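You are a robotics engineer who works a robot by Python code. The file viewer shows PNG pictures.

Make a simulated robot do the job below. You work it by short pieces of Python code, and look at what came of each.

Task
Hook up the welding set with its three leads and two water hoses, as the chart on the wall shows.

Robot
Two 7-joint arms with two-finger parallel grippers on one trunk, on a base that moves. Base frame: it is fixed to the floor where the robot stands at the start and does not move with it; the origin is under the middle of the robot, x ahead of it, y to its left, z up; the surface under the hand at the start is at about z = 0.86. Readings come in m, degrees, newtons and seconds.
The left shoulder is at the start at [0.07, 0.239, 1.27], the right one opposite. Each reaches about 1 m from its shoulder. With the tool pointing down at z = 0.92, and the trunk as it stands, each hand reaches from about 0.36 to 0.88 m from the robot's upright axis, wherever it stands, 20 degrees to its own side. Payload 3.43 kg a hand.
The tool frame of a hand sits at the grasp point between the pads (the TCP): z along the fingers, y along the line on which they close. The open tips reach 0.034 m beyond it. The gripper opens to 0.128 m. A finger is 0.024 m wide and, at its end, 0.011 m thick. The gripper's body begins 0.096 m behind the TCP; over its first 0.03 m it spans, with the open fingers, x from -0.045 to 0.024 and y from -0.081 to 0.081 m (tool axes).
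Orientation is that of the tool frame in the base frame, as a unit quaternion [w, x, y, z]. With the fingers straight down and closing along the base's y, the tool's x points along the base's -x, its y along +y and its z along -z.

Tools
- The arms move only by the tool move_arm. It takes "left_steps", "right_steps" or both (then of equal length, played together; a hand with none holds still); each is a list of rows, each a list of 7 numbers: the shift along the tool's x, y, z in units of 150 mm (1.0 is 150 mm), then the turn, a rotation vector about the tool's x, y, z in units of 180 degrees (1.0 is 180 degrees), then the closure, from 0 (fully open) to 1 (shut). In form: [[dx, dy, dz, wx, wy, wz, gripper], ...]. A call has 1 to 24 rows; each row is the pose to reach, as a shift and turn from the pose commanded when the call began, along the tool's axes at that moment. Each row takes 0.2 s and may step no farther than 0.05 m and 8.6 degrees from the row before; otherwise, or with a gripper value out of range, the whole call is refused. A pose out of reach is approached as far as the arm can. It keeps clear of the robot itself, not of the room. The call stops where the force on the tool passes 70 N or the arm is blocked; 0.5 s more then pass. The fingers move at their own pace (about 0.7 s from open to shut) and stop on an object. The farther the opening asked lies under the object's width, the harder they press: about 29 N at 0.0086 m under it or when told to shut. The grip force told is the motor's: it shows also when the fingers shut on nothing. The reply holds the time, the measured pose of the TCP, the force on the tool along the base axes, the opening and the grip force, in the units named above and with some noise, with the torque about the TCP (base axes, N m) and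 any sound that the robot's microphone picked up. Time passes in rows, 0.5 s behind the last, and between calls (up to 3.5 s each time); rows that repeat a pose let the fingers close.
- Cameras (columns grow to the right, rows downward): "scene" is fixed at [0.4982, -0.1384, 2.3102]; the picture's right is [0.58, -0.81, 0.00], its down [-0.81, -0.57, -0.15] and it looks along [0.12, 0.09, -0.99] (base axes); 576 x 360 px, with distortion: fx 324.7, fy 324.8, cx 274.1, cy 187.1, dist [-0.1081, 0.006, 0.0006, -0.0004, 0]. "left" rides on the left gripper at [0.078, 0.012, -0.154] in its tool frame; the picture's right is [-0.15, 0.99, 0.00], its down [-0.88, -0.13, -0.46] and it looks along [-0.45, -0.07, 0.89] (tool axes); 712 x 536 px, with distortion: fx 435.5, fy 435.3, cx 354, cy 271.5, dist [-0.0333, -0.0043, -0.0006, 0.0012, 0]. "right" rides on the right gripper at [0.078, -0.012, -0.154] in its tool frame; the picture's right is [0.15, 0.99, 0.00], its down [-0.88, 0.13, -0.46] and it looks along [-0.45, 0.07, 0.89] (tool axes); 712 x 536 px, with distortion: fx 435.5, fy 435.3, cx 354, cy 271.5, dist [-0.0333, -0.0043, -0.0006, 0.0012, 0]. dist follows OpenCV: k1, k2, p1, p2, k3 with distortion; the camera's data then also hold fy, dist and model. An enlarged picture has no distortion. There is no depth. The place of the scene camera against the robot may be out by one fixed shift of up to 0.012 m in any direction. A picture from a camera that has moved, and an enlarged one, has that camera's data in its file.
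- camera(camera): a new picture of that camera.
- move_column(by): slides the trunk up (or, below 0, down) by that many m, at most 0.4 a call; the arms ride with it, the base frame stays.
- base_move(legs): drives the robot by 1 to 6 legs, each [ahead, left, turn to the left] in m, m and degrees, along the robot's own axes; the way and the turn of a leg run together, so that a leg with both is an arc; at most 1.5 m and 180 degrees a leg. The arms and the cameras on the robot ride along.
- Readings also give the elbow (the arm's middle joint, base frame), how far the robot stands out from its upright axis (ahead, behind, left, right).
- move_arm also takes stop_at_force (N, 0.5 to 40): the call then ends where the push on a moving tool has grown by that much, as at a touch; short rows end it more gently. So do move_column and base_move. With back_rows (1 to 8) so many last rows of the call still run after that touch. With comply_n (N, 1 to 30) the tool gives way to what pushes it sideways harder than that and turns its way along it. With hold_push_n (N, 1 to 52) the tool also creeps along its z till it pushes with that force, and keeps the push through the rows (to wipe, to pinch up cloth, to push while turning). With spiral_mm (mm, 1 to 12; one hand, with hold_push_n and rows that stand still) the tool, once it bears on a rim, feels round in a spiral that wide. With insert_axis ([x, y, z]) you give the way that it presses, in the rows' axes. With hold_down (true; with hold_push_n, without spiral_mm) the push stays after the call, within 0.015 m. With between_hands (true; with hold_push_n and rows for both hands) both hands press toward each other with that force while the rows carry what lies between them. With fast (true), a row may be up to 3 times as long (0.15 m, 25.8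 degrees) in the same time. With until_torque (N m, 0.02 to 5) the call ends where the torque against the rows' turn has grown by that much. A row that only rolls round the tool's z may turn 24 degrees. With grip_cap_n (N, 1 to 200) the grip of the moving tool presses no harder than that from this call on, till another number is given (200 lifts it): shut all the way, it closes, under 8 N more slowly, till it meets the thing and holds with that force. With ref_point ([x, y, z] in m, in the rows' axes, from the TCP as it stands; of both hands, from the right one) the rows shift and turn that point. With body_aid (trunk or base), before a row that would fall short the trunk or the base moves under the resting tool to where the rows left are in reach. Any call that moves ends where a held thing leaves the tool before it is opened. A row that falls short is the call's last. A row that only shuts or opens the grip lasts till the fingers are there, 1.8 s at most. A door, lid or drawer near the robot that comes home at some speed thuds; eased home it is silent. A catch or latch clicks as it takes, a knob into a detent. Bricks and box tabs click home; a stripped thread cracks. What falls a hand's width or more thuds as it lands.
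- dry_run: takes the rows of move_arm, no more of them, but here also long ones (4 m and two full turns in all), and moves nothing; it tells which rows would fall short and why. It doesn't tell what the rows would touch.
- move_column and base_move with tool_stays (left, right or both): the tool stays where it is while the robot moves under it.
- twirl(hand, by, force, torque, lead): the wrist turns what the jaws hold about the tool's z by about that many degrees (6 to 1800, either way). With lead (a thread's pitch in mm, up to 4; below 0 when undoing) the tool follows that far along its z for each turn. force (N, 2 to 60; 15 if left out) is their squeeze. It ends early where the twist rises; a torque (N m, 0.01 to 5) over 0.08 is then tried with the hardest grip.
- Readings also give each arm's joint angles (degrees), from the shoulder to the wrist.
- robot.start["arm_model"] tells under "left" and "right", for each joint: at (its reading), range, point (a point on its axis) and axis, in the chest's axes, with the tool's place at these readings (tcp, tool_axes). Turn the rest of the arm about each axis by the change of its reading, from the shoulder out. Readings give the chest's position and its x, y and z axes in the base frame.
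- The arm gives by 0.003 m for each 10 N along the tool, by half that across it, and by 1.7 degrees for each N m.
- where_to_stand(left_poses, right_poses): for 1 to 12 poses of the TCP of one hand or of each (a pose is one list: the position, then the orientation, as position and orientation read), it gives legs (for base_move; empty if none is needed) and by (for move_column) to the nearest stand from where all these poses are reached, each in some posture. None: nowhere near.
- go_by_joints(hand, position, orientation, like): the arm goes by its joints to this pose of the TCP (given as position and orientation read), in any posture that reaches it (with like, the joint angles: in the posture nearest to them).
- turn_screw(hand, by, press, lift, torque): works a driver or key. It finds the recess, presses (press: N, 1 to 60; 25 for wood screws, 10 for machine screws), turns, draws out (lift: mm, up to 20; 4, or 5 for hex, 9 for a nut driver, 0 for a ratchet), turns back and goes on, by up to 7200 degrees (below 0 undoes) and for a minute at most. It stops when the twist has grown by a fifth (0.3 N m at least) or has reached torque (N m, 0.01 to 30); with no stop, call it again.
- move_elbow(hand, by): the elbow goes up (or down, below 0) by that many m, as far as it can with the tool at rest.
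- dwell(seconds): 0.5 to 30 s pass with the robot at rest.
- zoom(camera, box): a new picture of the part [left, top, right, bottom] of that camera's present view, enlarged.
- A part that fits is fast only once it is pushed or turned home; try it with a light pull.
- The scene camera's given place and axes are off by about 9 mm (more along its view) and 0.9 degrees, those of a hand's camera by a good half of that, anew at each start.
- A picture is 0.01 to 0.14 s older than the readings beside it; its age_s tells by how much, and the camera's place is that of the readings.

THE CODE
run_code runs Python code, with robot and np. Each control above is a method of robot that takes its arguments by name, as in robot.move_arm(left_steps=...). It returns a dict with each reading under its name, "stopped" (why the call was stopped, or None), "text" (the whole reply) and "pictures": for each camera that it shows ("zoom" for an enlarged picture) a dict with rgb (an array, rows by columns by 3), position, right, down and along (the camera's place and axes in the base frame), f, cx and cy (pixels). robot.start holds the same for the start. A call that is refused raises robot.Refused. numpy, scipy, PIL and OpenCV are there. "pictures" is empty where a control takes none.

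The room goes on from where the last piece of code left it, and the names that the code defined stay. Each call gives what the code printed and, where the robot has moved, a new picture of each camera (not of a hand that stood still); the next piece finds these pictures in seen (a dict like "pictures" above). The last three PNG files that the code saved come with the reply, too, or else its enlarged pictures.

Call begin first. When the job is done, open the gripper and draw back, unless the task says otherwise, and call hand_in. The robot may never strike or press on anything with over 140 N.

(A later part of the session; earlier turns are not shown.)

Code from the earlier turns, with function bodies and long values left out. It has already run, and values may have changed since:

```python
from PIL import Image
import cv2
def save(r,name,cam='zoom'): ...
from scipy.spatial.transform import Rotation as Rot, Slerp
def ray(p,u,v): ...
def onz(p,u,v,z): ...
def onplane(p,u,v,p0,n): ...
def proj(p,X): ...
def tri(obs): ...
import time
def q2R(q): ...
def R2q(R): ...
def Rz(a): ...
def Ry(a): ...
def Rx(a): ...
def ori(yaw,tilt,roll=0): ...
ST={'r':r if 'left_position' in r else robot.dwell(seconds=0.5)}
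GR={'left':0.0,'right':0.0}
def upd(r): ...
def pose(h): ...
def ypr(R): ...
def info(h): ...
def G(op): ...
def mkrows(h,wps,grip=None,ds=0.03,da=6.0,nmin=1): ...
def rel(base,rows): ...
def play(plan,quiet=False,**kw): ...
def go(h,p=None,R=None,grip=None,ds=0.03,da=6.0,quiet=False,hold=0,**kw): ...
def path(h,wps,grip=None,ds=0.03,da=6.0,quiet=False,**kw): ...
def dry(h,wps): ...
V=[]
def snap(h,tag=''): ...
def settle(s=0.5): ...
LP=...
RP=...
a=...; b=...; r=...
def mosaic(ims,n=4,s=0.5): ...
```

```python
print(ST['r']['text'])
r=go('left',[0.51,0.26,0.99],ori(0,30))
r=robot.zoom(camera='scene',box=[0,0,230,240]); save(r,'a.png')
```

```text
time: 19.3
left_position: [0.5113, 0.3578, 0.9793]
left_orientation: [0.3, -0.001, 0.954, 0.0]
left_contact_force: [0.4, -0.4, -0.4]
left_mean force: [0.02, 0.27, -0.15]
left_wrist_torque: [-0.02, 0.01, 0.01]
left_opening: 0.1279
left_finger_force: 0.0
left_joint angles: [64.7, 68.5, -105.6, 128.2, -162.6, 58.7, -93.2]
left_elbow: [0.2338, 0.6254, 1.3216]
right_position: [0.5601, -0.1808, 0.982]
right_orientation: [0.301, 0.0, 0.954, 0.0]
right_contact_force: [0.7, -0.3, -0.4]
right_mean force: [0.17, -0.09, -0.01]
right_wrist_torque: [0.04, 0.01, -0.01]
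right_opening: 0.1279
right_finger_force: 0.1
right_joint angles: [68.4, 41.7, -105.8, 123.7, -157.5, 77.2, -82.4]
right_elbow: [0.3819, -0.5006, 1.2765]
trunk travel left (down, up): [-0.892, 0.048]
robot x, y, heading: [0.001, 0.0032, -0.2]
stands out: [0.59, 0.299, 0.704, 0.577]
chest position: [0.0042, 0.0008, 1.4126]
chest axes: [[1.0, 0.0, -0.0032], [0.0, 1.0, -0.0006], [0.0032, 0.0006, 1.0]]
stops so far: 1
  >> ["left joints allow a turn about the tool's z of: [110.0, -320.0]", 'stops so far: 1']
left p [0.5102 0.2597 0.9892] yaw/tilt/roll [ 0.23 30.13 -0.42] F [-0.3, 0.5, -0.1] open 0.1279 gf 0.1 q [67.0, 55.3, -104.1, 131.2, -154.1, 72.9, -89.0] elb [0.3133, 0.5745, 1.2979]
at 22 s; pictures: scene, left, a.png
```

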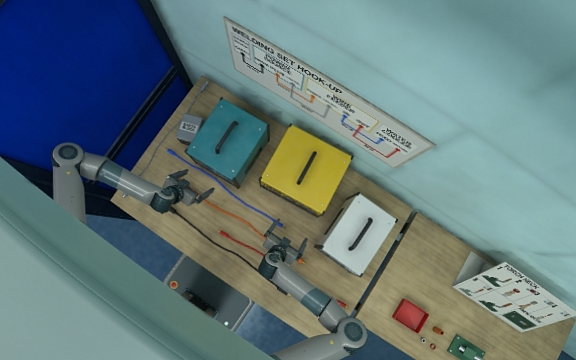

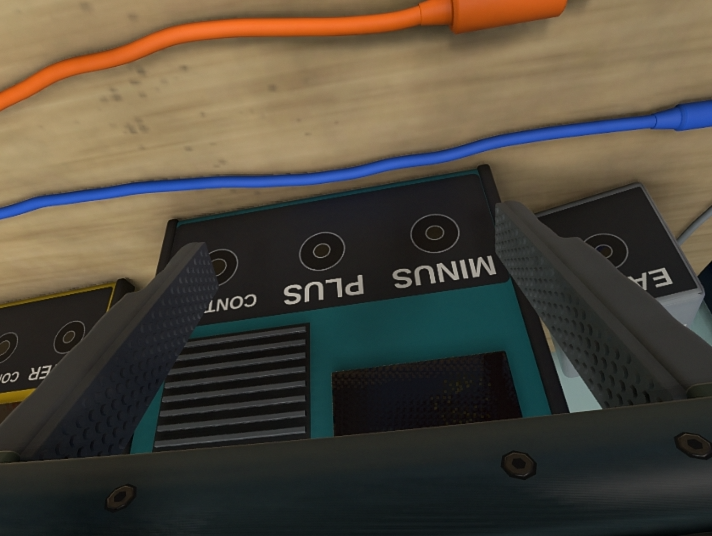

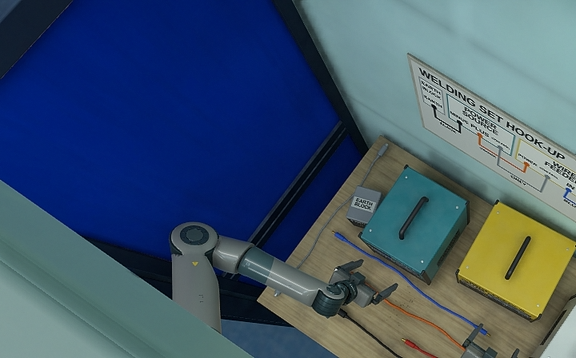

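```python
from scipy.optimize import least_squares
AM=robot.start['arm_model']
def chest():
    r=ST['r']; return np.array(r['chest position'],float),np.array(r['chest axes'],float).T
def fk(h,q,ch=None):
    m=AM[h]; c,Rc=chest() if ch is None else ch
    T=np.eye(3);t=np.zeros(3);pts=[]
    for i in range(7):
        p=np.array(m['point'][i]);a=np.array(m['axis'][i]);a=a/np.linalg.norm(a)
        pts.append(T@p+t)
        Ri=Rot.from_rotvec(a*np.radians(q[i]-m['at'][i])).as_matrix()
        t=t+T@(p-Ri@p);T=T@Ri
    p=T@np.array(m['tcp'])+t; R=T@np.array(m['tool_axes']).T
    return Rc@p+c,Rc@R,np.array(pts)@Rc.T+c
for h in ('left','right'):
    p,R,pts=fk(h,ST['r'][h+'_joint angles']); print(p,pose(h)[0],ypr(R),ypr(pose(h)[1]),pts[3],ST['r'][h+'_elbow'])
def ik(h,p,R,q0,ch=None,fix=None,w=1e-3):
    rg=np.array(AM[h]['range'])
    def f(q):
        a,b,pts=fk(h,q,ch)
        e=np.r_[(a-p)*10,Rot.from_matrix(b.T@R).as_rotvec()*3,(q-q0)*w*0.01]
        if fix is not None: e=np.r_[e,(q[fix[0]]-fix[1])*0.02]
        return e
    s=least_squares(f,np.clip(q0,rg[:,0]+.1,rg[:,1]-.1),bounds=(rg[:,0],rg[:,1]),max_nfev=60)
    a,b,pts=fk(h,s.x,ch)
    return s.x,np.linalg.norm(a-p)+0.2*Rot.from_matrix(b.T@R).magnitude(),pts
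for p,y,t in [([0.57,0.45,0.93],0,30),([0.57,0.16,0.93],0,30),([0.35,0.32,0.90],90,30),([0.48,-0.25,0.90],-90,30),([0.30,0.54,0.9],180,30)]:
    print(p,y)
    for flip in (0,1):
        for j3 in (-110,-90,-70,-50,-30,-10):
            q0=np.array([40,30,j3,110,-140,70,-90+0.]) if not flip else np.array([40,30,j3,110,20,-70,90.])
            q,e,pts=ik('left',np.array(p),ori(y,t),q0,fix=(2,j3))
            if e<0.003: print('  ',flip,np.round(q),np.round(pts[3],2))
```

```text
[0.5079 0.2569 0.9916] [0.5102 0.2597 0.9892] [ 0.25 30.36 -0.33] [ 0.23 30.13 -0.42] [0.3163 0.5714 1.2988] [0.3133, 0.5745, 1.2979]
[ 0.5577 -0.1828  0.9837] [ 0.5602 -0.1805  0.982 ] [-0.27 35.34  0.1 ] [ 0.   35.02  0.  ] [ 0.3848 -0.5031  1.2776] [0.3819, -0.5006, 1.2765]
[0.57, 0.45, 0.93] 0
   0 [  69.   68. -110.  106. -146.   39. -110.] [0.24 0.62 1.34]
   0 [  54.   69.  -90.  106. -144.   43. -118.] [0.22 0.63 1.3 ]
   0 [  39.   68.  -70.  106. -142.   47. -126.] [0.2  0.62 1.27]
   0 [  24.   65.  -50.  106. -141.   53. -135.] [0.17 0.61 1.23]
   0 [  12.   58.  -30.  106. -141.   60. -145.] [0.15 0.59 1.18]
   0 [   4.   45.  -10.  106. -144.   70. -160.] [0.13 0.53 1.11]
   1 [  69.   68. -110.  106.   34.  -39.   70.] [0.24 0.62 1.34]
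   1 [ 54.  69. -90. 106.  36. -43.  62.] [0.22 0.63 1.3 ]
   1 [ 39.  68. -70. 106.  38. -47.  54.] [0.2  0.62 1.27]
   1 [ 24.  65. -50. 106.  39. -53.  45.] [0.17 0.61 1.23]
   1 [ 12.  58. -30. 106.  39. -60.  35.] [0.15 0.59 1.18]
   1 [  4.  45. -10. 106.  36. -70.  20.] [0.13 0.53 1.11]
[0.57, 0.16, 0.93] 0
   0 [  69.   36. -110.  114. -153.   70.  -82.] [0.41 0.47 1.27]
   0 [  54.   38.  -90.  114. -155.   77.  -96.] [0.36 0.48 1.2 ]
   0 [  39.   36.  -70.  114. -159.   83. -110.] [0.31 0.47 1.14]
   1 [  69.   36. -110.  114.   27.  -70.   98.] [0.41 0.47 1.27]
   1 [ 54.  38. -90. 114.  25. -77.  84.] [0.36 0.48 1.2 ]
   1 [ 39.  36. -70. 114.  21. -83.  70.] [0.31 0.47 1.14]
   1 [ 25.  29. -50. 114.  15. -88.  54.] [0.25 0.43 1.07]
   1 [ 13.  17. -30. 114.   5. -91.  34.] [0.2  0.34 1.01]
   1 [  6.  -3. -10. 114.  -7. -91.   8.] [0.15 0.21 0.99]
[0.35, 0.32, 0.9] 90
   0 [  58.   45. -110.  126. -134.  102.    3.] [0.34 0.52 1.23]
   0 [  42.   47.  -90.  126. -141.  112.   -8.] [0.29 0.53 1.18]
   1 [  42.   47.  -90.  126.   39. -112.  172.] [0.28 0.53 1.18]
[0.48, -0.25, 0.9] -90
   1 [  67.   -4. -110.   80.   68.  -39.    2.] [0.46 0.18 1.23]
   1 [ 53.  -1. -90.  80.  58. -55.  -9.] [0.41 0.2  1.15]
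   1 [ 39.  -4. -70.  80.  46. -69. -21.] [0.35 0.18 1.09]
   1 [ 26. -11. -50.  80.  31. -81. -36.] [0.27 0.13 1.05]
   1 [ 16. -23. -30.  80.  14. -88. -54.] [0.2  0.06 1.05]
[0.3, 0.54, 0.9] 180
   0 [ 48.  75. -90.  98. -95.  79.  24.] [0.18 0.64 1.32]
   0 [ 33.  74. -70.  98. -98.  85.  23.] [0.16 0.64 1.3 ]
   0 [  18.   72.  -50.   98. -102.   91.   22.] [0.14 0.64 1.27]
   0 [   5.   66.  -30.   98. -108.   99.   20.] [0.11 0.62 1.23]
   0 [  -3.   56.  -10.   98. -119.  113.   14.] [0.09 0.59 1.16]
   1 [  64.   74. -110.   98.   89.  -74. -156.] [0.2  0.64 1.34]
   1 [ 48.  75. -90.  98. -95.  79.  24.] [0.18 0.64 1.32]
at 22 s; pictures: none, as the robot has not moved
```

```python
r=go('right',[0.51,-0.15,1.0],ori(0,30),quiet=True)
r=upd(robot.base_move(legs=[[-0.05,-0.09,0]])); print(r['text'])
r=settle(1.0); print(r['text'])
```

```text
>> ["right joints allow a turn about the tool's z of: [290.0, -130.0]", 'stops so far: 1']
time: 24.7
left_position: [0.4621, 0.1695, 0.9892]
left_orientation: [0.26, -0.001, 0.966, -0.003]
left_contact_force: [0.3, 0.2, 0.0]
left_wrist_torque: [-0.03, -0.03, 0.02]
left_opening: 0.1279
left_finger_force: 0.1
left_joint angles: [67.0, 55.3, -104.1, 131.2, -154.1, 73.0, -89.0]
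left_elbow: [0.2662, 0.4834, 1.2971]
right_position: [0.4591, -0.2382, 1.0001]
right_orientation: [0.258, 0.002, 0.966, 0.0]
right_contact_force: [-0.6, -0.5, -0.5]
right_wrist_torque: [0.02, -0.01, -0.01]
right_opening: 0.1279
right_finger_force: 0.0
right_joint angles: [68.8, 38.5, -104.4, 130.5, -151.0, 85.4, -79.4]
right_elbow: [0.3494, -0.5705, 1.2759]
trunk travel left (down, up): [-0.891, 0.049]
robot x, y, heading: [-0.0537, -0.0899, -0.3]
stands out: [0.539, 0.299, 0.65, 0.556]
chest position: [-0.0449, -0.0878, 1.4121]
chest axes: [[1.0, 0.0001, -0.0039], [-0.0001, 1.0, -0.0013], [0.0039, 0.0013, 1.0]]
stops so far: 1
time: 25.7
left_position: [0.4614, 0.1686, 0.9904]
left_orientation: [0.26, -0.001, 0.966, -0.003]
left_contact_force: [0.4, 0.6, 0.3]
left_mean force: [-0.1, -0.14, 0.11]
left_wrist_torque: [-0.01, -0.02, 0.01]
left_opening: 0.1279
left_finger_force: 0.1
left_joint angles: [67.0, 55.3, -104.1, 131.2, -154.1, 73.0, -89.0]
left_elbow: [0.2662, 0.4834, 1.2971]
right_position: [0.459, -0.2396, 0.9994]
right_orientation: [0.258, 0.002, 0.966, 0.001]
right_contact_force: [-0.1, 1.2, 0.5]
right_mean force: [-0.01, 0.06, -0.04]
right_wrist_torque: [-0.01, 0.0, 0.02]
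right_opening: 0.1279
right_finger_force: 0.1
right_joint angles: [68.8, 38.5, -104.4, 130.5, -151.0, 85.4, -79.4]
right_elbow: [0.3494, -0.5705, 1.2759]
trunk travel left (down, up): [-0.891, 0.049]
robot x, y, heading: [-0.0537, -0.09, -0.3]
stands out: [0.538, 0.299, 0.649, 0.557]
chest position: [-0.0445, -0.0895, 1.41]
chest axes: [[1.0, 0.0, -0.0035], [0.0, 1.0, -0.0004], [0.0035, 0.0004, 1.0]]
stops so far: 1
at 26 s; pictures: scene, right, left
```

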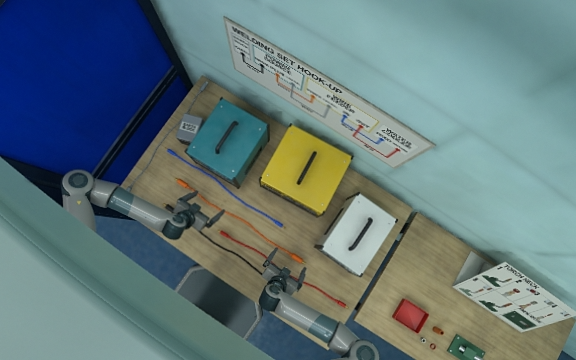

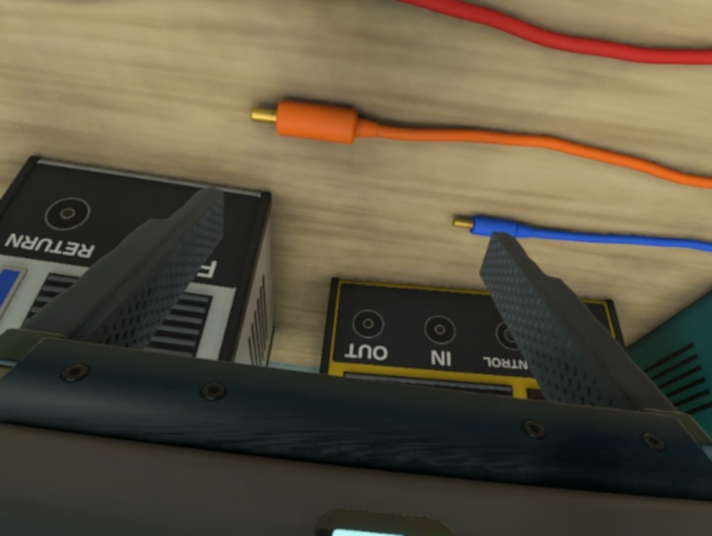

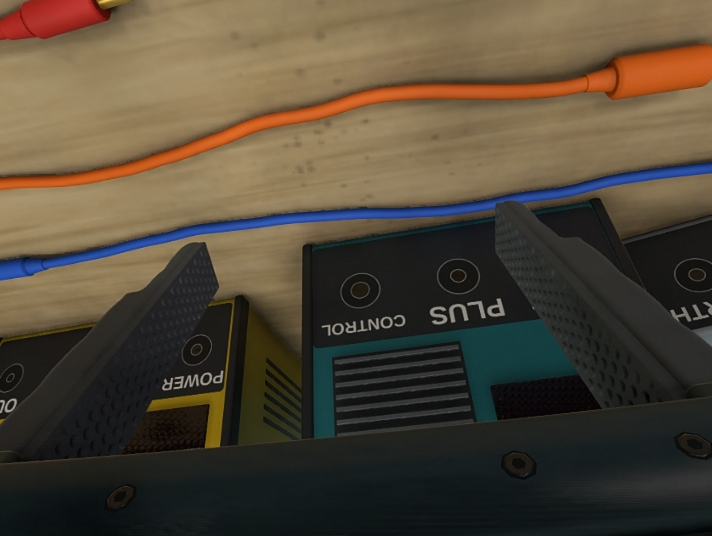

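```python
def mount(h):
    s=1 if h=='left' else -1
    al=np.array([-0.4515,-0.0665*s,0.8898]);rt=np.array([-0.1462*s,0.9893,0.0])
    al/=np.linalg.norm(al); rt-=al*(rt@al); rt/=np.linalg.norm(rt)
    return np.array([0.078,0.0115*s,-0.154]),np.stack([rt,np.cross(al,rt),al],1)
def camR(p):
    M=np.stack([p['right'],p['down'],p['along']],1); U,_,Wt=np.linalg.svd(M); return U@Wt
def tcp_from_cam(p,h):
    t,M=mount(h); R=camR(p)@M.T; return p['position']-R@t,R
CMD={h:pose(h) for h in ('left','right')}
def mkrows(h,wps,grip=None,ds=0.03,da=6.0,nmin=1):
    rows=[]; pp,Rp=CMD[h]; g=GR[h] if grip is None else grip
    for p,R in wps:
        p=pp if p is None else np.array(p,float); R=Rp if R is None else R
        rv=Rot.from_matrix(Rp.T@R).as_rotvec()
        n=max(nmin,int(np.ceil(max(np.linalg.norm(p-pp)/ds,np.degrees(np.linalg.norm(rv))/da)-1e-6)))
        for i in range(1,n+1):
            s=i/n; rows.append((pp+s*(p-pp),Rp@Rot.from_rotvec(s*rv).as_matrix(),g))
        pp,Rp=p,R
    return rows
def play(plan,quiet=False,**kw):
    n=max(len(v) for v in plan.values())
    plan={h:v+[v[-1]]*(n-len(v)) for h,v in plan.items()}
    bad=False
    for i in range(0,n,24):
        a={h+'_steps':rel(CMD[h],v[i:i+24]) for h,v in plan.items()}
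        r=upd(robot.move_arm(**a,**kw))
        for h,v in plan.items():
            e=v[min(i+23,n-1)]; CMD[h]=(e[0],e[1]); GR[h]=e[2]
        extra=[l for l in r['text'].split('\n') if not l.startswith(('time:','left_','right_','trunk travel','robot x','stands out','chest ','left joints allow','right joints allow','stops so far'))]
        if extra: print('  >>',extra)
        if r['stopped'] or 'out of reach' in r['text'] or 'hold_push_n' in kw or 'comply_n' in kw:
            bad=bool(r['stopped']) or 'out of reach' in r['text']
            for h in plan: CMD[h]=pose(h)
            break
    for h,v in plan.items():
        if not quiet: info(h)
        e=np.linalg.norm(pose(h)[0]-CMD[h][0]); ea=np.degrees(Rot.from_matrix(pose(h)[1].T@CMD[h][1]).magnitude())
        if (e>0.005 or ea>2): print('!! off target',h,round(e,4),round(ea,1))
    r['bad']=bad
    return r
def dry(h,wps):
    rows=[(np.array(p,float),R,GR[h]) for p,R in wps]
    print(robot.dry_run(**{h+'_steps':rel(CMD[h],rows)})['text'])
def snap(h,tag=''):
    r=robot.camera(camera=h); p=dict(r['pictures'][h]); p['hand']=h; p['tag']=tag
    if h!='scene': p['tcp']=pose(h); p['cmd']=CMD[h]; p['q']=ST['r'][h+'_joint angles']
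    V.append(p); return p
n0=len(V)
LP=[(0.46,0.17,0.99,0,30,0),(0.51,0.24,0.98,0,30,0),(0.51,0.40,0.98,0,30,0),(0.50,0.42,1.0,-25,20,0),(0.49,0.34,1.08,-40,12,0),(0.49,0.30,1.08,0,15,10),(0.50,0.30,1.02,30,22,0),(0.50,0.20,1.0,0,22,-10),(0.49,0.10,1.02,-20,20,0)]
RP=[(0.46,-0.24,1.0,0,30,0),(0.57,-0.10,0.98,0,30,0),(0.56,-0.17,0.98,0,30,0),(0.54,-0.14,1.0,30,22,0),(0.48,-0.25,1.08,-35,15,0),(0.47,-0.40,1.05,0,20,10),(0.47,-0.44,0.98,0,30,0),(0.46,-0.42,1.0,25,22,-10),(0.46,-0.36,1.0,-25,22,0)]
for l,rr in zip(LP,RP):
    r=play({'left':mkrows('left',[(l[:3],ori(*l[3:]))]),'right':mkrows('right',[(rr[:3],ori(*rr[3:]))])},quiet=True)
    settle(0.7); a=snap('left');b=snap('right')
    for p in (a,b):
        t,R=p['tcp']; c,Rc=tcp_from_cam(p,p['hand']); m,Rm=p['cmd']
        print(p['hand'][0],'read-cmd',np.round((t-m)*1e3,1),np.round(np.degrees(Rot.from_matrix(R@Rm.T).as_rotvec()),2),'cam-cmd',np.round((c-m)*1e3,1),np.round(np.degrees(Rot.from_matrix(Rc@Rm.T).as_rotvec()),2),np.round(ST['r'][p['hand']+'_elbow'],2))
    if r['bad']: break
Image.fromarray(mosaic([v['rgb'] for v in V[n0:]],n=5,s=0.42)).save('m.png')
```

```text
l read-cmd [-1.   1.7 -0.7] [0.08 0.09 0.14] cam-cmd [-0.9  1.  -0.7] [0.04 0.21 0.04] [0.26 0.48 1.3 ]
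r read-cmd [ 2.  -0.7 -0.4] [ 0.17  0.09 -0.19] cam-cmd [ 2.5 -1.  -1. ] [ 0.07  0.1  -0.21] [ 0.35 -0.57  1.28]
l read-cmd [-2.2  2.8  0.2] [0.08 0.09 0.14] cam-cmd [-2.7  1.8  0.5] [0.05 0.19 0.11] [0.23 0.51 1.32]
r read-cmd [ 0.7 -0.6  1.9] [ 0.06  0.09 -0.22] cam-cmd [ 2.  -0.9  0.5] [ 0.16  0.11 -0.03] [ 0.41 -0.43  1.26]
l read-cmd [-2.5  0.7 -0.6] [0.08 0.09 0.14] cam-cmd [-1.2  1.3 -0.7] [ 0.13  0.23 -0.05] [0.14 0.56 1.36]
r read-cmd [ 0.6 -1.3  0.6] [ 0.06  0.09 -0.22] cam-cmd [ 2.5 -1.8 -0.4] [ 0.08  0.09 -0.12] [ 0.39 -0.49  1.27]
l read-cmd [-1.3 -1.3 -1.1] [-0.08 -0.58  1.45] cam-cmd [-2.3 -0.4 -2. ] [-0.06 -0.65  1.56] [0.16 0.55 1.41]
r read-cmd [ 0.4  0.  -0.5] [-0.11 -0.37  0.2 ] cam-cmd [ 2.1  0.  -0.7] [-0.05 -0.24  0.09] [ 0.4  -0.51  1.32]
  >> ['left hand out of reach, approached as far as the arm can: row 2 (row 2: joint 3, 7 at its end (1 is at the shoulder); short by 0.023 m and 4.0 degrees)']
l read-cmd [ 0.  -0.4  0.1] [0. 0. 0.] cam-cmd [ 1.1 -0.5 -0.5] [ 0.01  0.1  -0.01] [0.18 0.55 1.45]
r read-cmd [ 0.  -0.3  0. ] [ 0.09 -0.12  0.26] cam-cmd [ 1.9 -0.9 -1.1] [0.   0.03 0.16] [ 0.39 -0.51  1.32]
at 38 s; pictures: scene, right, left, m.png
```

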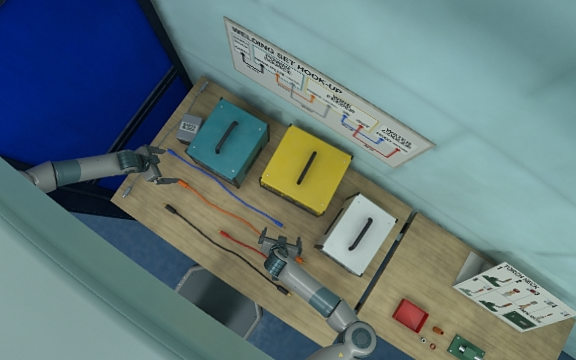

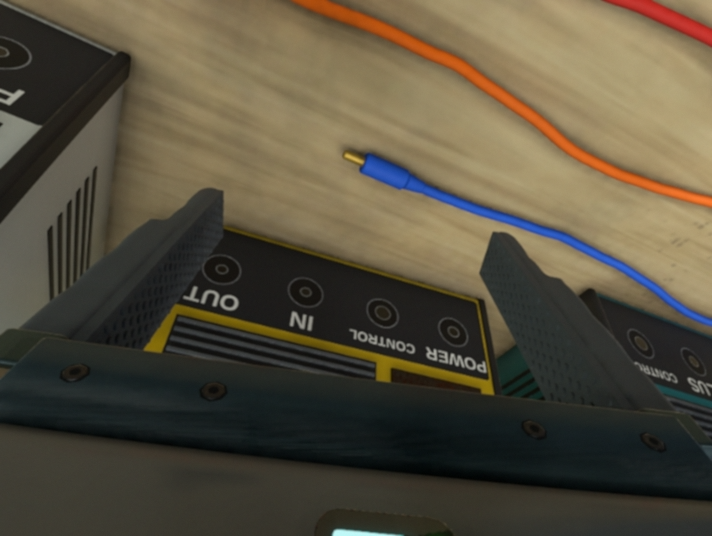

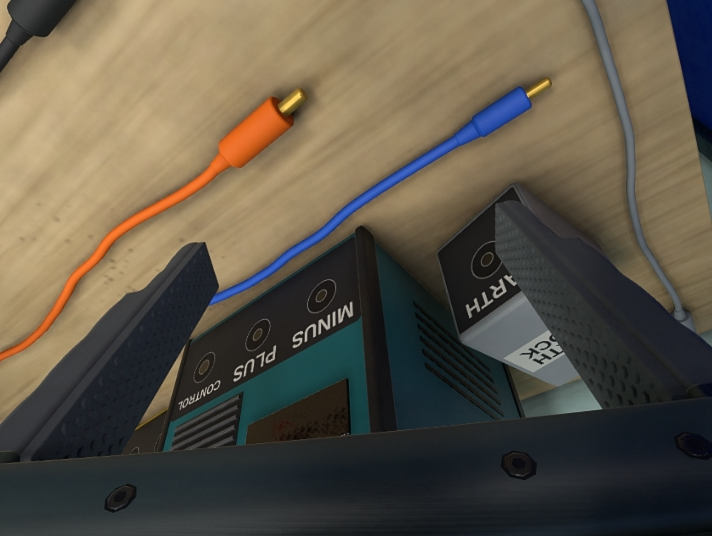

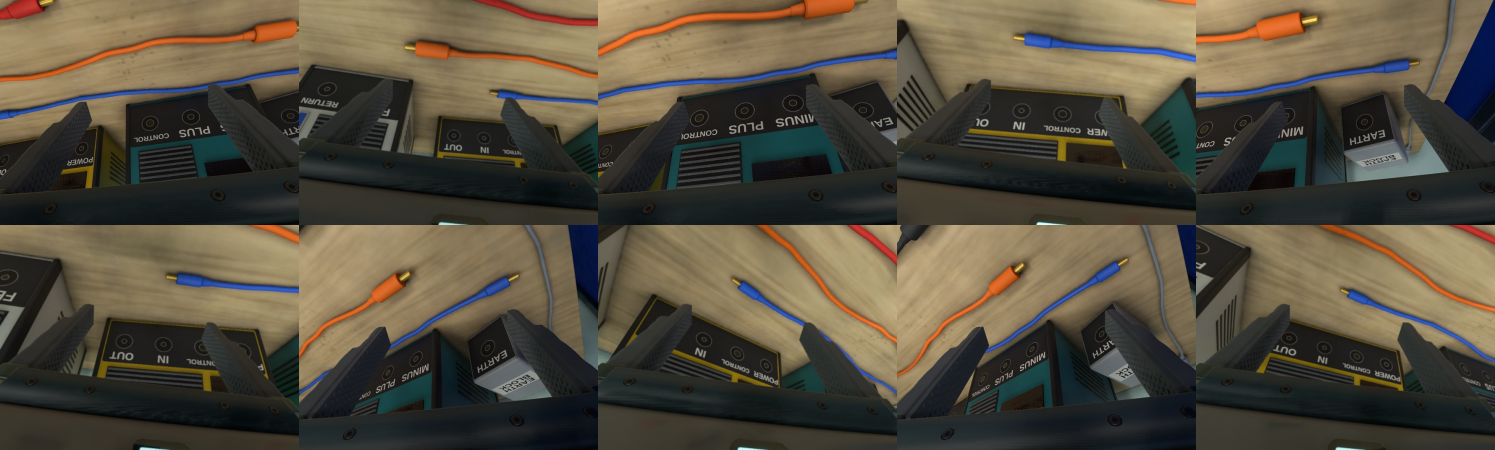

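```python
LP=[(0.49,0.30,1.08,0,15,0),(0.50,0.30,1.02,30,22,0),(0.48,0.28,1.06,60,15,0),(0.50,0.20,1.0,0,22,-10),(0.49,0.12,1.02,-25,20,0),(0.52,0.05,1.0,0,30,0)]
RP=[(0.48,-0.25,1.08,-35,15,0),(0.47,-0.40,1.05,0,20,10),(0.47,-0.44,0.98,0,30,0),(0.46,-0.42,1.0,25,22,-10),(0.46,-0.36,1.0,-25,22,0),(0.49,-0.43,0.96,0,38,0)]
n1=len(V)
def survey(LP,RP):
  for l,rr in zip(LP,RP):
    r=play({'left':mkrows('left',[(l[:3],ori(*l[3:]))]),'right':mkrows('right',[(rr[:3],ori(*rr[3:]))])},quiet=True)
    settle(0.7); a=snap('left');b=snap('right')
    for p in (a,b):
        t,R=p['tcp']; c,Rc=tcp_from_cam(p,p['hand']); m,Rm=p['cmd']
        print(p['hand'][0],'read-cmd',np.round((t-m)*1e3,1),np.round(np.degrees(Rot.from_matrix(R@Rm.T).as_rotvec()),2),'cam-cmd',np.round((c-m)*1e3,1),np.round(np.degrees(Rot.from_matrix(Rc@Rm.T).as_rotvec()),2),np.round(ST['r'][p['hand']+'_elbow'],2))
    if r['bad']: break
survey(LP,RP)
Image.fromarray(mosaic([v['rgb'] for v in V[n1:]],n=4,s=0.5)).save('m.png')
```

```text
l read-cmd [ 1.2 -0.8 -0.6] [-0.03  0.18  0.23] cam-cmd [ 1.3 -0.1  0.1] [-0.04  0.33  0.27] [0.22 0.53 1.44]
r read-cmd [ 0.6 -2.8 -0.1] [-0.19  0.12  0.11] cam-cmd [ 1.8 -1.8 -1.6] [-0.1   0.23  0.  ] [ 0.38 -0.55  1.34]
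l read-cmd [ 1.3 -0.5 -0.1] [-0.    0.29 -0.  ] cam-cmd [ 1.7 -0.8  1.1] [0.09 0.23 0.12] [0.25 0.51 1.4 ]
r read-cmd [-2.4 -2.   1. ] [-0.26  0.03 -0.38] cam-cmd [ 0.4 -1.9  0.3] [-0.28 -0.01 -0.23] [ 0.21 -0.71  1.37]
l read-cmd [ 1.3  1.  -1.3] [ 0.12  0.21 -0.06] cam-cmd [ 1.1  1.1 -0.3] [-0.03  0.28 -0.03] [0.28 0.49 1.41]
r read-cmd [-0.6 -0.8  2.1] [-0.08  0.34 -0.14] cam-cmd [ 1.   0.2 -0.9] [-0.1   0.31 -0.2 ] [ 0.2  -0.71  1.33]
l read-cmd [1.5 0.4 0. ] [-0.08  0.25  0.12] cam-cmd [ 1.2  0.2 -0.8] [-0.07  0.33  0.07] [0.27 0.5  1.39]
r read-cmd [-0.2 -2.  -0.2] [-0.01  0.36 -0.13] cam-cmd [ 1.1 -0.7 -0.8] [-0.1  0.5 -0.2] [ 0.22 -0.7   1.36]
l read-cmd [2.3 0.8 0.2] [0.09 0.28 0.25] cam-cmd [2.6 0.  0.8] [0.12 0.24 0.17] [0.33 0.44 1.41]
r read-cmd [-1.2 -2.2 -0.9] [ 0.2  -0.02 -0.26] cam-cmd [ 1.3 -2.3 -1.5] [ 0.19  0.2  -0.31] [ 0.28 -0.64  1.3 ]
l read-cmd [ 0.3 -0.6 -0.6] [0.19 0.2  0.17] cam-cmd [1.8 0.2 1.1] [0.35 0.2  0.22] [0.38 0.36 1.34]
r read-cmd [ 0.9 -1.2 -0.1] [-0.03  0.3  -0.25] cam-cmd [ 1.2 -1.  -0.6] [ 0.02  0.34 -0.25] [ 0.12 -0.68  1.2 ]
at 58 s; pictures: scene, right, left, m.png
```

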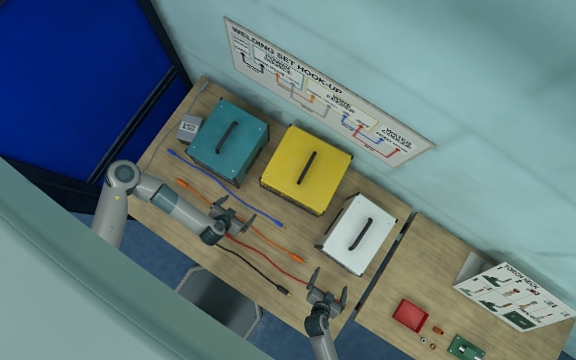

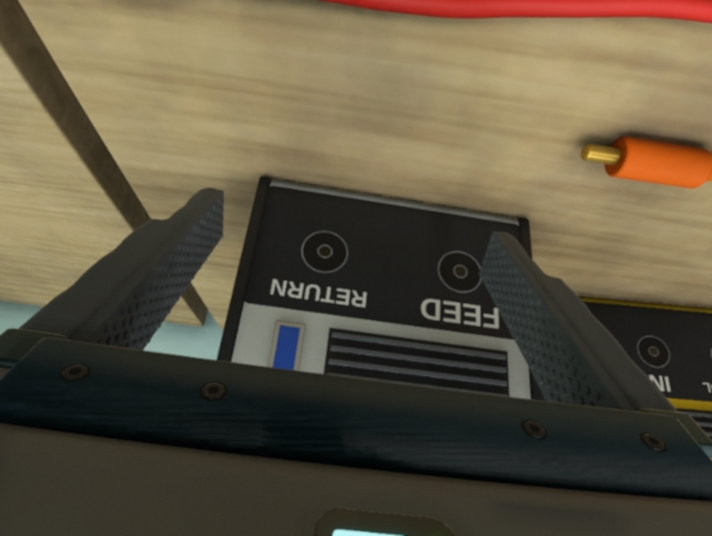

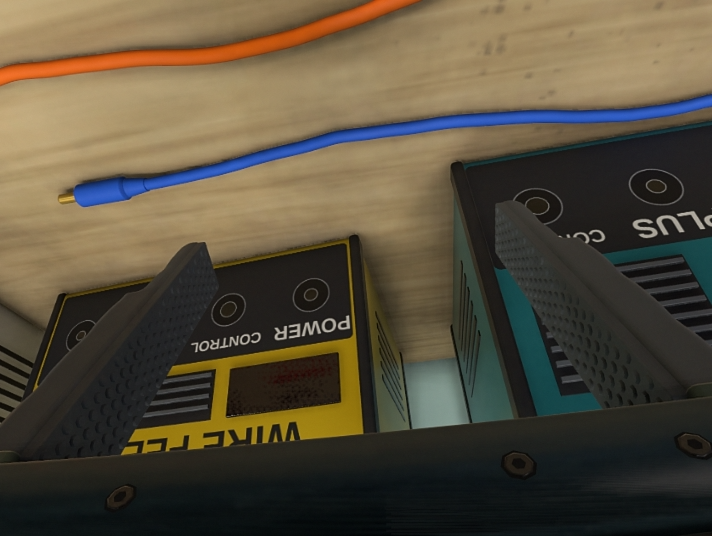

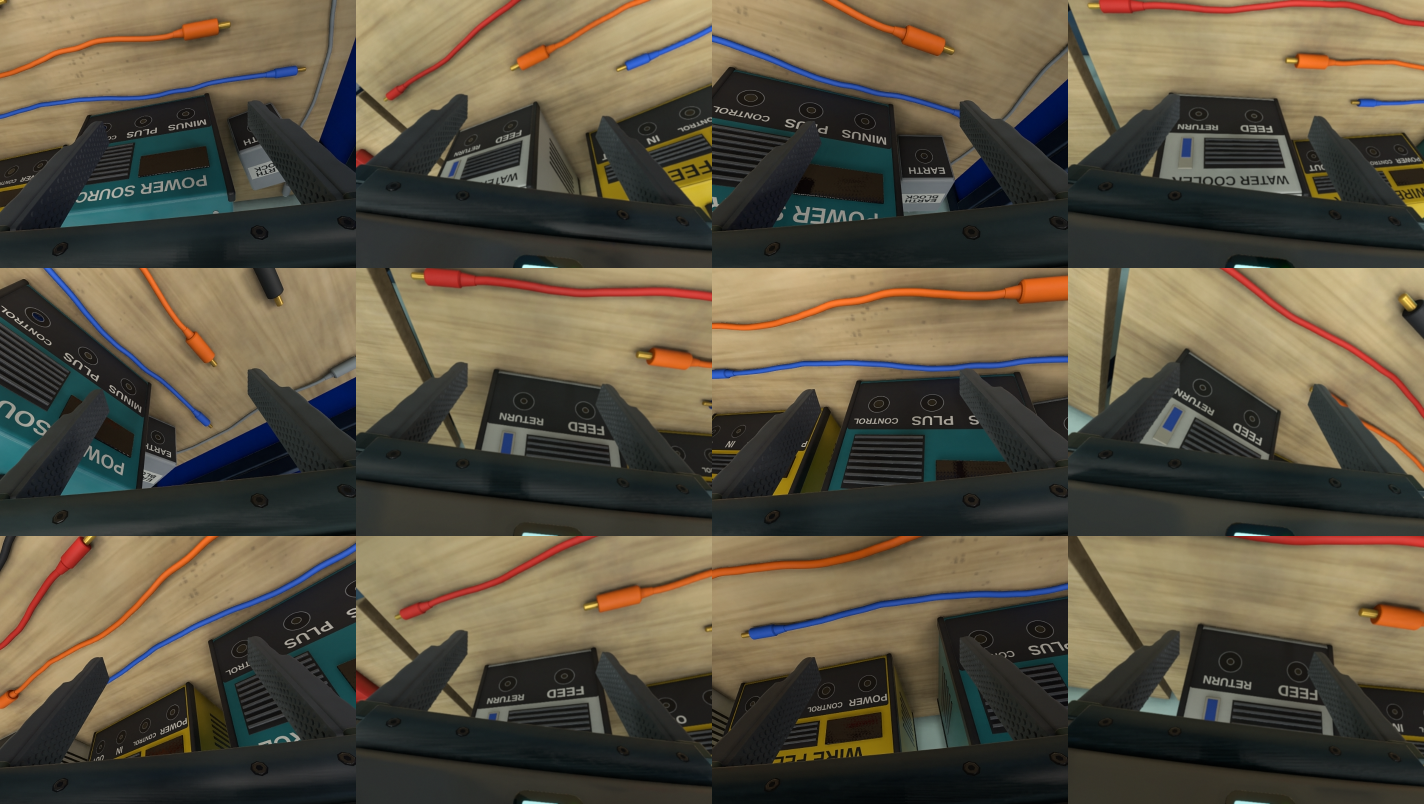

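```python
man={'EARTH':[(8,460,263),(2,466,143)],'MINUS':[(0,383,189),(4,331,238),(8,276,251),(2,372,124)],'PLUS':[(0,314,203),(4,238,254),(30,656,187)],
'PSC':[(0,248,214),(8,71,285),(2,260,147)],'POWER':[(0,141,279),(4,36,329),(30,311,294)],'WFC':[(1,397,240),(5,437,276),(30,228,309)],
'IN':[(1,334,235),(9,404,268),(31,653,351)],'OUT':[(1,272,230),(9,311,260)],'FEED':[(1,104,120),(9,29,115),(31,459,271)],'RETURN':[(31,324,251),(3,64,39)]}
SK={}
for k,o in man.items():
    SK[k],e=tri([(V[i],u,v) for i,u,v in o]); print(k,SK[k],e)
from scipy import ndimage as ndi
def rect(p,X,yaw=0,half=0.026,res=0.00025):
    n=int(half/res); g=np.arange(-n,n+1)*res
    e1=Rz(yaw)@np.array([0,-1.,0]); e2=np.array([0,0,-1.])
    P=X+g[None,:,None]*e1+g[:,None,None]*e2
    uv=proj(p,P.reshape(-1,3)).reshape(2*n+1,2*n+1,2).astype(np.float32)
    return cv2.remap(p['rgb'],uv[...,0],uv[...,1],cv2.INTER_CUBIC),P
Image.fromarray(mosaic([rect(V[o[0][0]],SK[k])[0] for k,o in man.items()],n=5,s=1.0)).save('m.png')
```

```text
EARTH [0.6416 0.4269 0.9135] [1.01, 1.01]
MINUS [0.5925 0.3059 0.9148] [0.95, 1.99, 2.11, 3.09]
PLUS [0.5902 0.2341 0.9226] [1.53, 3.01, 1.54]
PSC [0.5986 0.1617 0.9167] [0.56, 2.83, 3.2]
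POWER [0.667  0.0039 0.92  ] [2.64, 3.83, 1.24]
WFC [ 0.6729 -0.0677  0.9145] [2.36, 4.06, 6.29]
IN [ 0.6881 -0.1348  0.9051] [2.31, 1.43, 2.61]
OUT [ 0.6843 -0.2018  0.9108] [0.24, 0.24]
FEED [ 0.5837 -0.3542  0.9025] [3.08, 1.39, 3.0]
RETURN [ 0.5796 -0.4439  0.9047] [1.56, 1.56]
at 58 s; pictures: m.png
```

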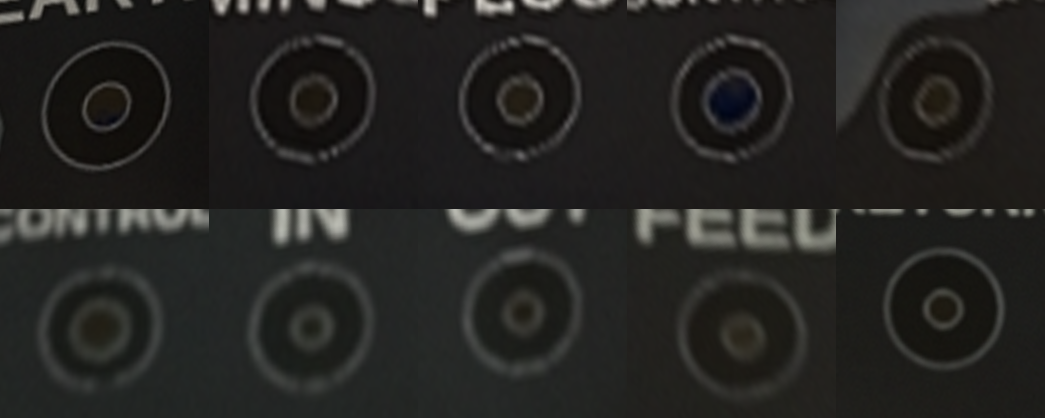

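```python
YAW={k:0. for k in SK}; YAW['EARTH']=12.
def ringdet(p,X,yaw,rad=0.015,search=0.011,mincov=0.8):
    d=X-p['position']
    if d@p['along']<0.05: return None
    uv=proj(p,X)[0]; H,W=p['rgb'].shape[:2]
    if not(15<uv[0]<W-15 and 15<uv[1]<H-15) or np.linalg.norm(np.cross(d,p['along']))/(d@p['along'])>1.1: return None
    res=0.0004; half=0.032
    im,P=rect(p,X,yaw,half,res); g=im.astype(np.float32).mean(2)
    rg=ndi.gaussian_filter(g,1.2)-ndi.gaussian_filter(g,4.0); rg2=np.clip(rg,-4,4)
    n=g.shape[0]//2; m=int(rad/res)+4; yy,xx=np.mgrid[-m:m+1,-m:m+1]
    T=np.exp(-(np.hypot(xx,yy)-rad/res)**2/(2*1.2**2)).astype(np.float32)
    c=cv2.filter2D(rg2,-1,T/T.sum()); s=int(search/res); cc=c[n-s:n+s+1,n-s:n+s+1]
    iy,ix=np.unravel_index(cc.argmax(),cc.shape); cx,cy=ix+n-s,iy+n-s
    th=np.linspace(0,2*np.pi,72,endpoint=False); rr=np.arange(rad/res-4,rad/res+4.01,0.1)
    prof=ndi.map_coordinates(rg,[cy+np.sin(th)[:,None]*rr,cx+np.cos(th)[:,None]*rr],order=3)
    k=prof.argmax(1); ok=(k>2)&(k<len(rr)-3)&(prof.max(1)>1.2)
    r=rr[k]; A=np.stack([np.ones(72),np.cos(th),np.sin(th),np.cos(2*th),np.sin(2*th)],1)
    if ok.mean()<mincov: return None
    for it in range(3):
        co=np.linalg.lstsq(A[ok],r[ok],rcond=None)[0]; e=r-A@co; ok=ok&(np.abs(e)<max(0.8,2.5*e[ok].std()))
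    if ok.mean()<mincov or e[ok].std()>0.9: return None
    def to3(x,y): return P[n,n]+(x-n)*(P[n,n+1]-P[n,n])+(y-n)*(P[n+1,n]-P[n,n])
    Xc=to3(cx+co[1],cy+co[2])
    pts=np.array([to3(cx+np.cos(t)*q,cy+np.sin(t)*q) for t,q in zip(th[ok],r[ok])])
    return dict(uv=proj(p,Xc)[0],ring=proj(p,pts),co=co*res,cov=ok.mean(),sd=e[ok].std())
OBS=[]
for i,p in enumerate(V):
    for k in SK:
        d=ringdet(p,SK[k],YAW[k])
        if d: OBS.append((i,k,d))
print(len(OBS),{k:sum(o[1]==k for o in OBS) for k in SK})
keys=list(SK)
def corr(p,c,dp=None):
    q=dict(p); M=camR(p); q['position']=p['position']+M@c[:3]; M=M@Rot.from_rotvec(c[3:6]).as_matrix()
    if dp is not None: q['position']=q['position']+dp[:3]; M=Rot.from_rotvec(dp[3:]).as_matrix()@M
    q['right'],q['down'],q['along']=M.T; return q
def bundle(src='cam'):
    Vs=[]
    for p in V:
        q=dict(p)
        if src=='read':
            t,M=mount(p['hand']); a,R=p['tcp']; q['position']=a+R@t; q['right'],q['down'],q['along']=(R@M).T
        Vs.append(q)
    def f(x):
        cs={'left':x[:6],'right':x[6:12]}; X=x[12:].reshape(-1,3); cache={}; e=[]
        for i,k,d in OBS:
            if i not in cache: cache[i]=corr(Vs[i],cs[V[i]['hand']])
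            e.append(proj(cache[i],X[keys.index(k)])[0]-d['uv'])
        return np.r_[np.ravel(e),x[:3]/0.004,x[3:6]/0.008,x[6:9]/0.004,x[9:12]/0.008]
    s=least_squares(f,np.r_[np.zeros(12),np.ravel([SK[k] for k in keys])],loss='soft_l1',x_scale=0.001)
    e=s.fun[:-12].reshape(-1,2)
    print(src,'rms px',np.sqrt((e**2).mean()),'med',np.median(np.abs(e))); print(s.x[:6],s.x[6:12]); 
    return s.x,e
x,e=bundle('read'); print(x[12:].reshape(-1,3))
x,e=bundle('cam'); print(x[12:].reshape(-1,3))
for i in range(len(V)):
    ee=[(k,np.round(e[j],1).tolist()) for j,(ii,k,d) in enumerate(OBS) if ii==i]
    print(i,V[i]['hand'],ee)
```

```text
98 {'EARTH': 8, 'MINUS': 11, 'PLUS': 14, 'PSC': 14, 'POWER': 8, 'WFC': 9, 'IN': 12, 'OUT': 4, 'FEED': 10, 'RETURN': 8}
read rms px 0.6626848561943837 med 0.38905423757623225
[ 0.0025 -0.0027  0.0072  0.0127 -0.0044 -0.0088] [-0.0013  0.0021 -0.0093 -0.0013  0.0019 -0.0102]
[[ 0.6311  0.4242  0.9113]
 [ 0.5869  0.3071  0.9115]
 [ 0.5917  0.2355  0.9112]
 [ 0.5957  0.164   0.9114]
 [ 0.6681  0.005   0.9104]
 [ 0.6757 -0.0647  0.9104]
 [ 0.6836 -0.1345  0.91  ]
 [ 0.6882 -0.2041  0.9117]
 [ 0.5775 -0.3567  0.9111]
 [ 0.5766 -0.4469  0.9106]]
cam rms px 0.6882377927186675 med 0.46130309751657705
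[ 0.003  -0.0046  0.0069  0.0101 -0.0041 -0.0113] [-0.0015  0.0015 -0.0078 -0.0019  0.0039 -0.0098]
[[ 0.6322  0.4258  0.9091]
 [ 0.5879  0.3074  0.9092]
 [ 0.5915  0.2356  0.9103]
 [ 0.597   0.1634  0.9094]
 [ 0.6691  0.0051  0.9097]
 [ 0.6767 -0.0645  0.9094]
 [ 0.6844 -0.134   0.9089]
 [ 0.6916 -0.2038  0.9086]
 [ 0.5797 -0.3557  0.9087]
 [ 0.5778 -0.4458  0.909 ]]
0 left [('MINUS', [0.5, 0.1]), ('PLUS', [0.4, -0.1]), ('PSC', [0.4, 0.1])]
1 right [('PSC', [0.5, -0.1]), ('POWER', [0.5, 0.5]), ('WFC', [0.4, 0.6]), ('IN', [0.3, 0.6]), ('OUT', [0.1, 0.3]), ('FEED', [0.1, 0.9])]
2 left [('EARTH', [-0.2, -0.1]), ('MINUS', [-0.1, -0.1]), ('PLUS', [-0.1, -0.4]), ('PSC', [-0.1, -0.1])]
3 right [('PSC', [-0.2, -0.8]), ('POWER', [0.1, -0.3]), ('WFC', [0.2, -0.5]), ('IN', [0.3, -0.5]), ('FEED', [0.6, -0.4]), ('RETURN', [0.2, -0.9])]
4 left [('MINUS', [1.1, 0.2]), ('PLUS', [1.0, 0.5])]
5 right [('WFC', [0.8, 0.8]), ('IN', [0.6, 0.5]), ('OUT', [0.2, 0.0]), ('FEED', [0.4, 0.3])]
6 left [('EARTH', [0.2, 0.1]), ('MINUS', [0.0, 0.3]), ('PLUS', [0.3, 0.9]), ('PSC', [0.1, 0.4])]
7 right [('WFC', [-0.7, -0.4]), ('IN', [-0.9, -0.7])]
8 left [('EARTH', [-0.6, 0.5]), ('MINUS', [-1.0, 0.2]), ('PSC', [-1.3, 0.1])]
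9 right [('POWER', [-0.4, -0.0]), ('IN', [-0.7, -0.3]), ('FEED', [-1.8, -0.9])]
10 left [('EARTH', [0.6, 0.5]), ('PLUS', [0.8, 1.0]), ('PSC', [0.2, 0.6]), ('POWER', [0.6, 0.5])]
11 right [('IN', [0.6, 0.6]), ('OUT', [0.5, 0.2]), ('RETURN', [0.2, 0.3])]
12 left [('MINUS', [0.7, -0.4]), ('PLUS', [1.2, -0.0]), ('PSC', [1.3, -0.4])]
13 right [('WFC', [-0.3, -0.3]), ('IN', [-0.3, -0.5])]
14 left [('EARTH', [0.2, -0.8]), ('PSC', [0.7, 0.2])]
15 right [('IN', [1.9, -0.0])]
16 left [('EARTH', [0.6, 0.4]), ('MINUS', [1.0, 0.4]), ('PLUS', [0.3, 0.7])]
17 right [('POWER', [0.8, 1.1]), ('WFC', [0.7, 0.9]), ('IN', [0.5, 0.6])]
18 left [('MINUS', [-0.9, -0.9]), ('PLUS', [-1.4, -0.5]), ('PSC', [-0.5, -0.7])]
19 right [('PSC', [-0.5, -0.4]), ('POWER', [-0.1, 0.4]), ('WFC', [-0.3, 0.1]), ('IN', [-0.4, -0.0]), ('OUT', [-0.6, -0.6])]
20 left [('MINUS', [-1.0, 1.4]), ('PLUS', [-0.9, 1.2])]
21 right [('WFC', [-0.2, 0.1]), ('IN', [-0.2, 0.2]), ('FEED', [0.5, 1.0]), ('RETURN', [-0.2, 1.0])]
22 left [('EARTH', [0.0, -1.0]), ('MINUS', [0.4, -1.1]), ('PLUS', [0.5, -1.3]), ('PSC', [0.1, -1.5])]
23 right [('POWER', [-0.7, -0.6]), ('WFC', [-0.5, -0.7]), ('FEED', [0.1, -0.6]), ('RETURN', [0.3, -0.9])]
24 left [('EARTH', [-0.7, -0.5]), ('MINUS', [-0.6, -0.2]), ('PLUS', [0.2, 0.1]), ('PSC', [-0.4, 0.1])]
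25 right [('FEED', [-0.5, 0.4]), ('RETURN', [-0.5, 0.4])]
26 left [('PLUS', [-0.3, 1.5]), ('PSC', [-0.3, 1.4])]
27 right [('FEED', [-0.1, 0.3]), ('RETURN', [-0.0, 0.1])]
28 left [('PLUS', [-1.8, -0.9])]
29 right [('FEED', [1.0, -0.5]), ('RETURN', [0.5, -0.3])]
30 left [('PLUS', [-2.3, -1.9]), ('POWER', [-1.8, -1.4])]
31 right [('IN', [-0.6, 0.1]), ('FEED', [-0.2, -0.1]), ('RETURN', [-0.4, -0.1])]
at 58 s; pictures: none, as the robot has not moved
```

```python
def avgpose(p):
    h=p['hand']; a,R=p['tcp']; c,Rc=tcp_from_cam(p,h)
    return (a+c)/2, Rot.from_rotvec(Rot.from_matrix(Rc@R.T).as_rotvec()/2).as_matrix()@R
def camat(p,h,t,R,c):
    m,M=mount(h); q=dict(p); q['position']=t+R@(m+M@c[:3]); q['right'],q['down'],q['along']=(R@M@Rot.from_rotvec(c[3:6]).as_matrix()).T; return q
BOX={'EARTH':['EARTH'],'PS':['MINUS','PLUS','PSC'],'WF':['POWER','WFC','IN','OUT'],'WC':['FEED','RETURN']}
def socks(b):
    out={};yw={}
    for j,(bn,ks) in enumerate(BOX.items()):
        x0,y0,ya,sp=b[4*j:4*j+4]
        for n,k in enumerate(ks):
            out[k]=np.array([x0,y0,b[16+j]])+(n-(len(ks)-1)/2)*sp*np.array([np.sin(ya),-np.cos(ya),0]); yw[k]=ya
    return out,yw
AP=[avgpose(p) for p in V]; NV=len(V)
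b0=np.r_[0.632,0.425,0.2,0.07, 0.5916,0.2355,0.062,0.072, 0.68,-0.0995,0.108,0.07, 0.578,-0.401,-0.01,0.09, [0.91]*4,0.015]
def projf(q,X):
    X=np.atleast_2d(X)-q['position']; z=X@q['along']; x=X@q['right']/z; y=X@q['down']/z
    if 'dist' in q:
        k1,k2,p1,p2,k3=q['dist']; r2=x*x+y*y; s=1+k1*r2+k2*r2*r2
        x,y=x*s+2*p1*x*y+p2*(r2+2*x*x), y*s+p1*(r2+2*y*y)+2*p2*x*y
    return np.stack([q['f']*x+q['cx'],q.get('fy',q['f'])*y+q['cy']],1)
for i,k,d in OBS:
    p=V[i];K=np.array([[p['f'],0,p['cx']],[0,p['fy'],p['cy']],[0,0,1]])
    n=cv2.undistortPoints(d['ring'][::3].reshape(-1,1,2).astype(float),K,np.array(p['dist'],float))[:,0]; d['n']=np.c_[n,np.ones(len(n))]
def f(x):
    cs={'left':x[:6],'right':x[6:12]}; b=x[12:33]; dp=x[33:].reshape(-1,6); so,yw=socks(b)
    Q=[camat(V[i],V[i]['hand'],AP[i][0]+dp[i,:3],Rot.from_rotvec(dp[i,3:]).as_matrix()@AP[i][1],cs[V[i]['hand']]) for i in range(NV)]
    e=[];e2=[]
    for i,k,d in OBS:
        q=Q[i]; e.append((projf(q,so[k])[0]-d['uv'])/0.15)
        D=d['n']@np.stack([q['right'],q['down'],q['along']]); nn=np.array([np.cos(yw[k]),np.sin(yw[k]),0])
        P=q['position']+D*(((so[k]-q['position'])@nn)/(D@nn))[:,None]
        e2.append((np.linalg.norm(P-so[k],axis=1)-b[20])/0.0005)
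    return np.r_[np.ravel(e),np.concatenate(e2),(dp[:,:3]/0.0005).ravel(),(dp[:,3:]/0.0012).ravel(),x[:3]/0.004,x[3:6]/0.008,x[6:9]/0.004,x[9:12]/0.008,(b[3]-0.07)/0.01]
t0=time.time()
s=least_squares(f,np.r_[x[:12],b0,np.zeros(6*NV)],loss='soft_l1',f_scale=2,x_scale=0.001,max_nfev=15)
print(time.time()-t0,np.sqrt(np.mean(s.fun[:2*len(OBS)]**2))*0.15)
sd=np.sqrt(np.diag(np.linalg.inv(s.jac.T@s.jac)))
CAL={'left':s.x[:6],'right':s.x[6:12]}; print(CAL,sd[:12]); print(s.x[12:33],sd[12:33])
SK,yw=socks(s.x[12:33]); YAW={k:np.degrees(v) for k,v in yw.items()}
for k in SK: print(k,SK[k],round(YAW[k],2))
print(s.x[33:].reshape(-1,6).std(0))
```

```text
28.296841621398926 0.039610370456144586
{'left': array([ 0.0027, -0.0034,  0.0068,  0.01  , -0.0039, -0.0098]), 'right': array([-0.0003,  0.0017, -0.0095, -0.005 ,  0.0001, -0.0112])} [0.0005 0.0008 0.0007 0.0011 0.0011 0.0009 0.0005 0.0008 0.0007 0.0012 0.0009 0.0007]
[ 0.6321  0.4253  0.3091  0.07    0.5922  0.2355  0.061   0.072   0.6801 -0.0993  0.1068  0.07    0.5779 -0.4011 -0.0137  0.0902  0.9111  0.9111
  0.9109  0.911   0.0147] [0.0005 0.0004 0.0073 0.01   0.0004 0.0004 0.0012 0.0001 0.0004 0.0004 0.0011 0.0001 0.0005 0.0005 0.0012 0.0001 0.0009 0.0009 0.0009 0.0009 0.    ]
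EARTH [0.6321 0.4253 0.9111] 17.71
MINUS [0.5878 0.3073 0.9111] 3.5
PLUS [0.5922 0.2355 0.9111] 3.5
PSC [0.5966 0.1637 0.9111] 3.5
POWER [0.6689 0.0051 0.9109] 6.12
WFC [ 0.6764 -0.0645  0.9109] 6.12
IN [ 0.6839 -0.1342  0.9109] 6.12
OUT [ 0.6913 -0.2038  0.9109] 6.12
FEED [ 0.5785 -0.356   0.911 ] -0.78
RETURN [ 0.5773 -0.4462  0.911 ] -0.78
[0.0003 0.0004 0.0004 0.0005 0.0003 0.0006]
at 58 s; pictures: none, as the robot has not moved
```

```python
def cam(p):
    t,R=avgpose(p); q=camat(p,p['hand'],t,R,CAL[p['hand']]); q['T']=(t,R); return q
def toolcam(p,h): return camat(p,h,np.zeros(3),np.eye(3),CAL[h])
def zoom(h,box):
    r=robot.zoom(camera=h,box=[int(b) for b in box]); p=dict(r['pictures']['zoom']); p['hand']=h
    if h!='scene': p['tcp']=pose(h)
    return p
ims=[]
for h in ('left','right'):
    for box in ([160,200,270,310],[450,180,560,290]) if h=='left' else ([160,170,270,280],[450,205,560,315]):
        p=zoom(h,box); q=toolcam(p,h); im=p['rgb'].copy(); sg=-1 if box[0]<300 else 1
        for a,b in [([0.012,sg*.064,0.034],[-0.012,sg*.064,0.034]),([0.012,sg*.064,0.034],[0.012,sg*.064,0.0]),([-0.012,sg*.064,0.034],[-0.012,sg*.064,0.0]),([0.012,sg*.064,0.034],[0.012,sg*.075,0.034])]:
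            u=projf(q,np.array([a,b])); cv2.line(im,tuple(np.round(u[0]).astype(int).tolist()),tuple(np.round(u[1]).astype(int).tolist()),(255,0,0),1)
        ims.append(im)
Image.fromarray(mosaic(ims,n=2,s=0.9)).save('m.png')
def top(q,c,z,half=0.06,res=0.0002,grid=0.01):
    hx,hy=(half,half) if np.isscalar(half) else half
    gx=np.arange(hx,-hx,-res); gy=np.arange(hy,-hy,-res)
    P=np.stack(np.broadcast_arrays(c[0]+gx[:,None],c[1]+gy[None,:],z),-1)
    uv=projf(q,P.reshape(-1,3)).reshape(len(gx),len(gy),2).astype(np.float32)
    im=cv2.remap(q['rgb'],uv[...,0],uv[...,1],cv2.INTER_CUBIC)
    if grid:
        for x in np.arange(np.ceil((c[0]-hx)/grid),(c[0]+hx)/grid)*grid:
            r=int(round((c[0]+hx-x)/res)); cv2.line(im,(0,r),(8,r),(255,255,255),1); cv2.putText(im,'%.2f'%x,(10,r+4),0,0.4,(255,255,255),1)
        for y in np.arange(np.ceil((c[1]-hy)/grid),(c[1]+hy)/grid)*grid:
            r=int(round((c[1]+hy-y)/res)); cv2.line(im,(r,0),(r,8),(255,255,255),1); cv2.putText(im,'%.2f'%y,(r-16,20),0,0.4,(255,255,255),1)
    return im
Image.fromarray(mosaic([top(cam(V[4]),[0.48,0.36],0.874,(0.03,0.06)),top(cam(V[20]),[0.48,0.36],0.874,(0.03,0.06)),top(cam(V[8]),[0.56,0.47],0.870,(0.03,0.06)),top(cam(V[18]),[0.56,0.47],0.870,(0.03,0.06)),top(cam(V[9]),[0.57,-0.12],0.870,(0.03,0.06)),top(cam(V[30]),[0.57,-0.12],0.870,(0.03,0.06))],n=2,s=1)).save('t.png')
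```

```text
at 58 s; pictures: m.png, t.png
```

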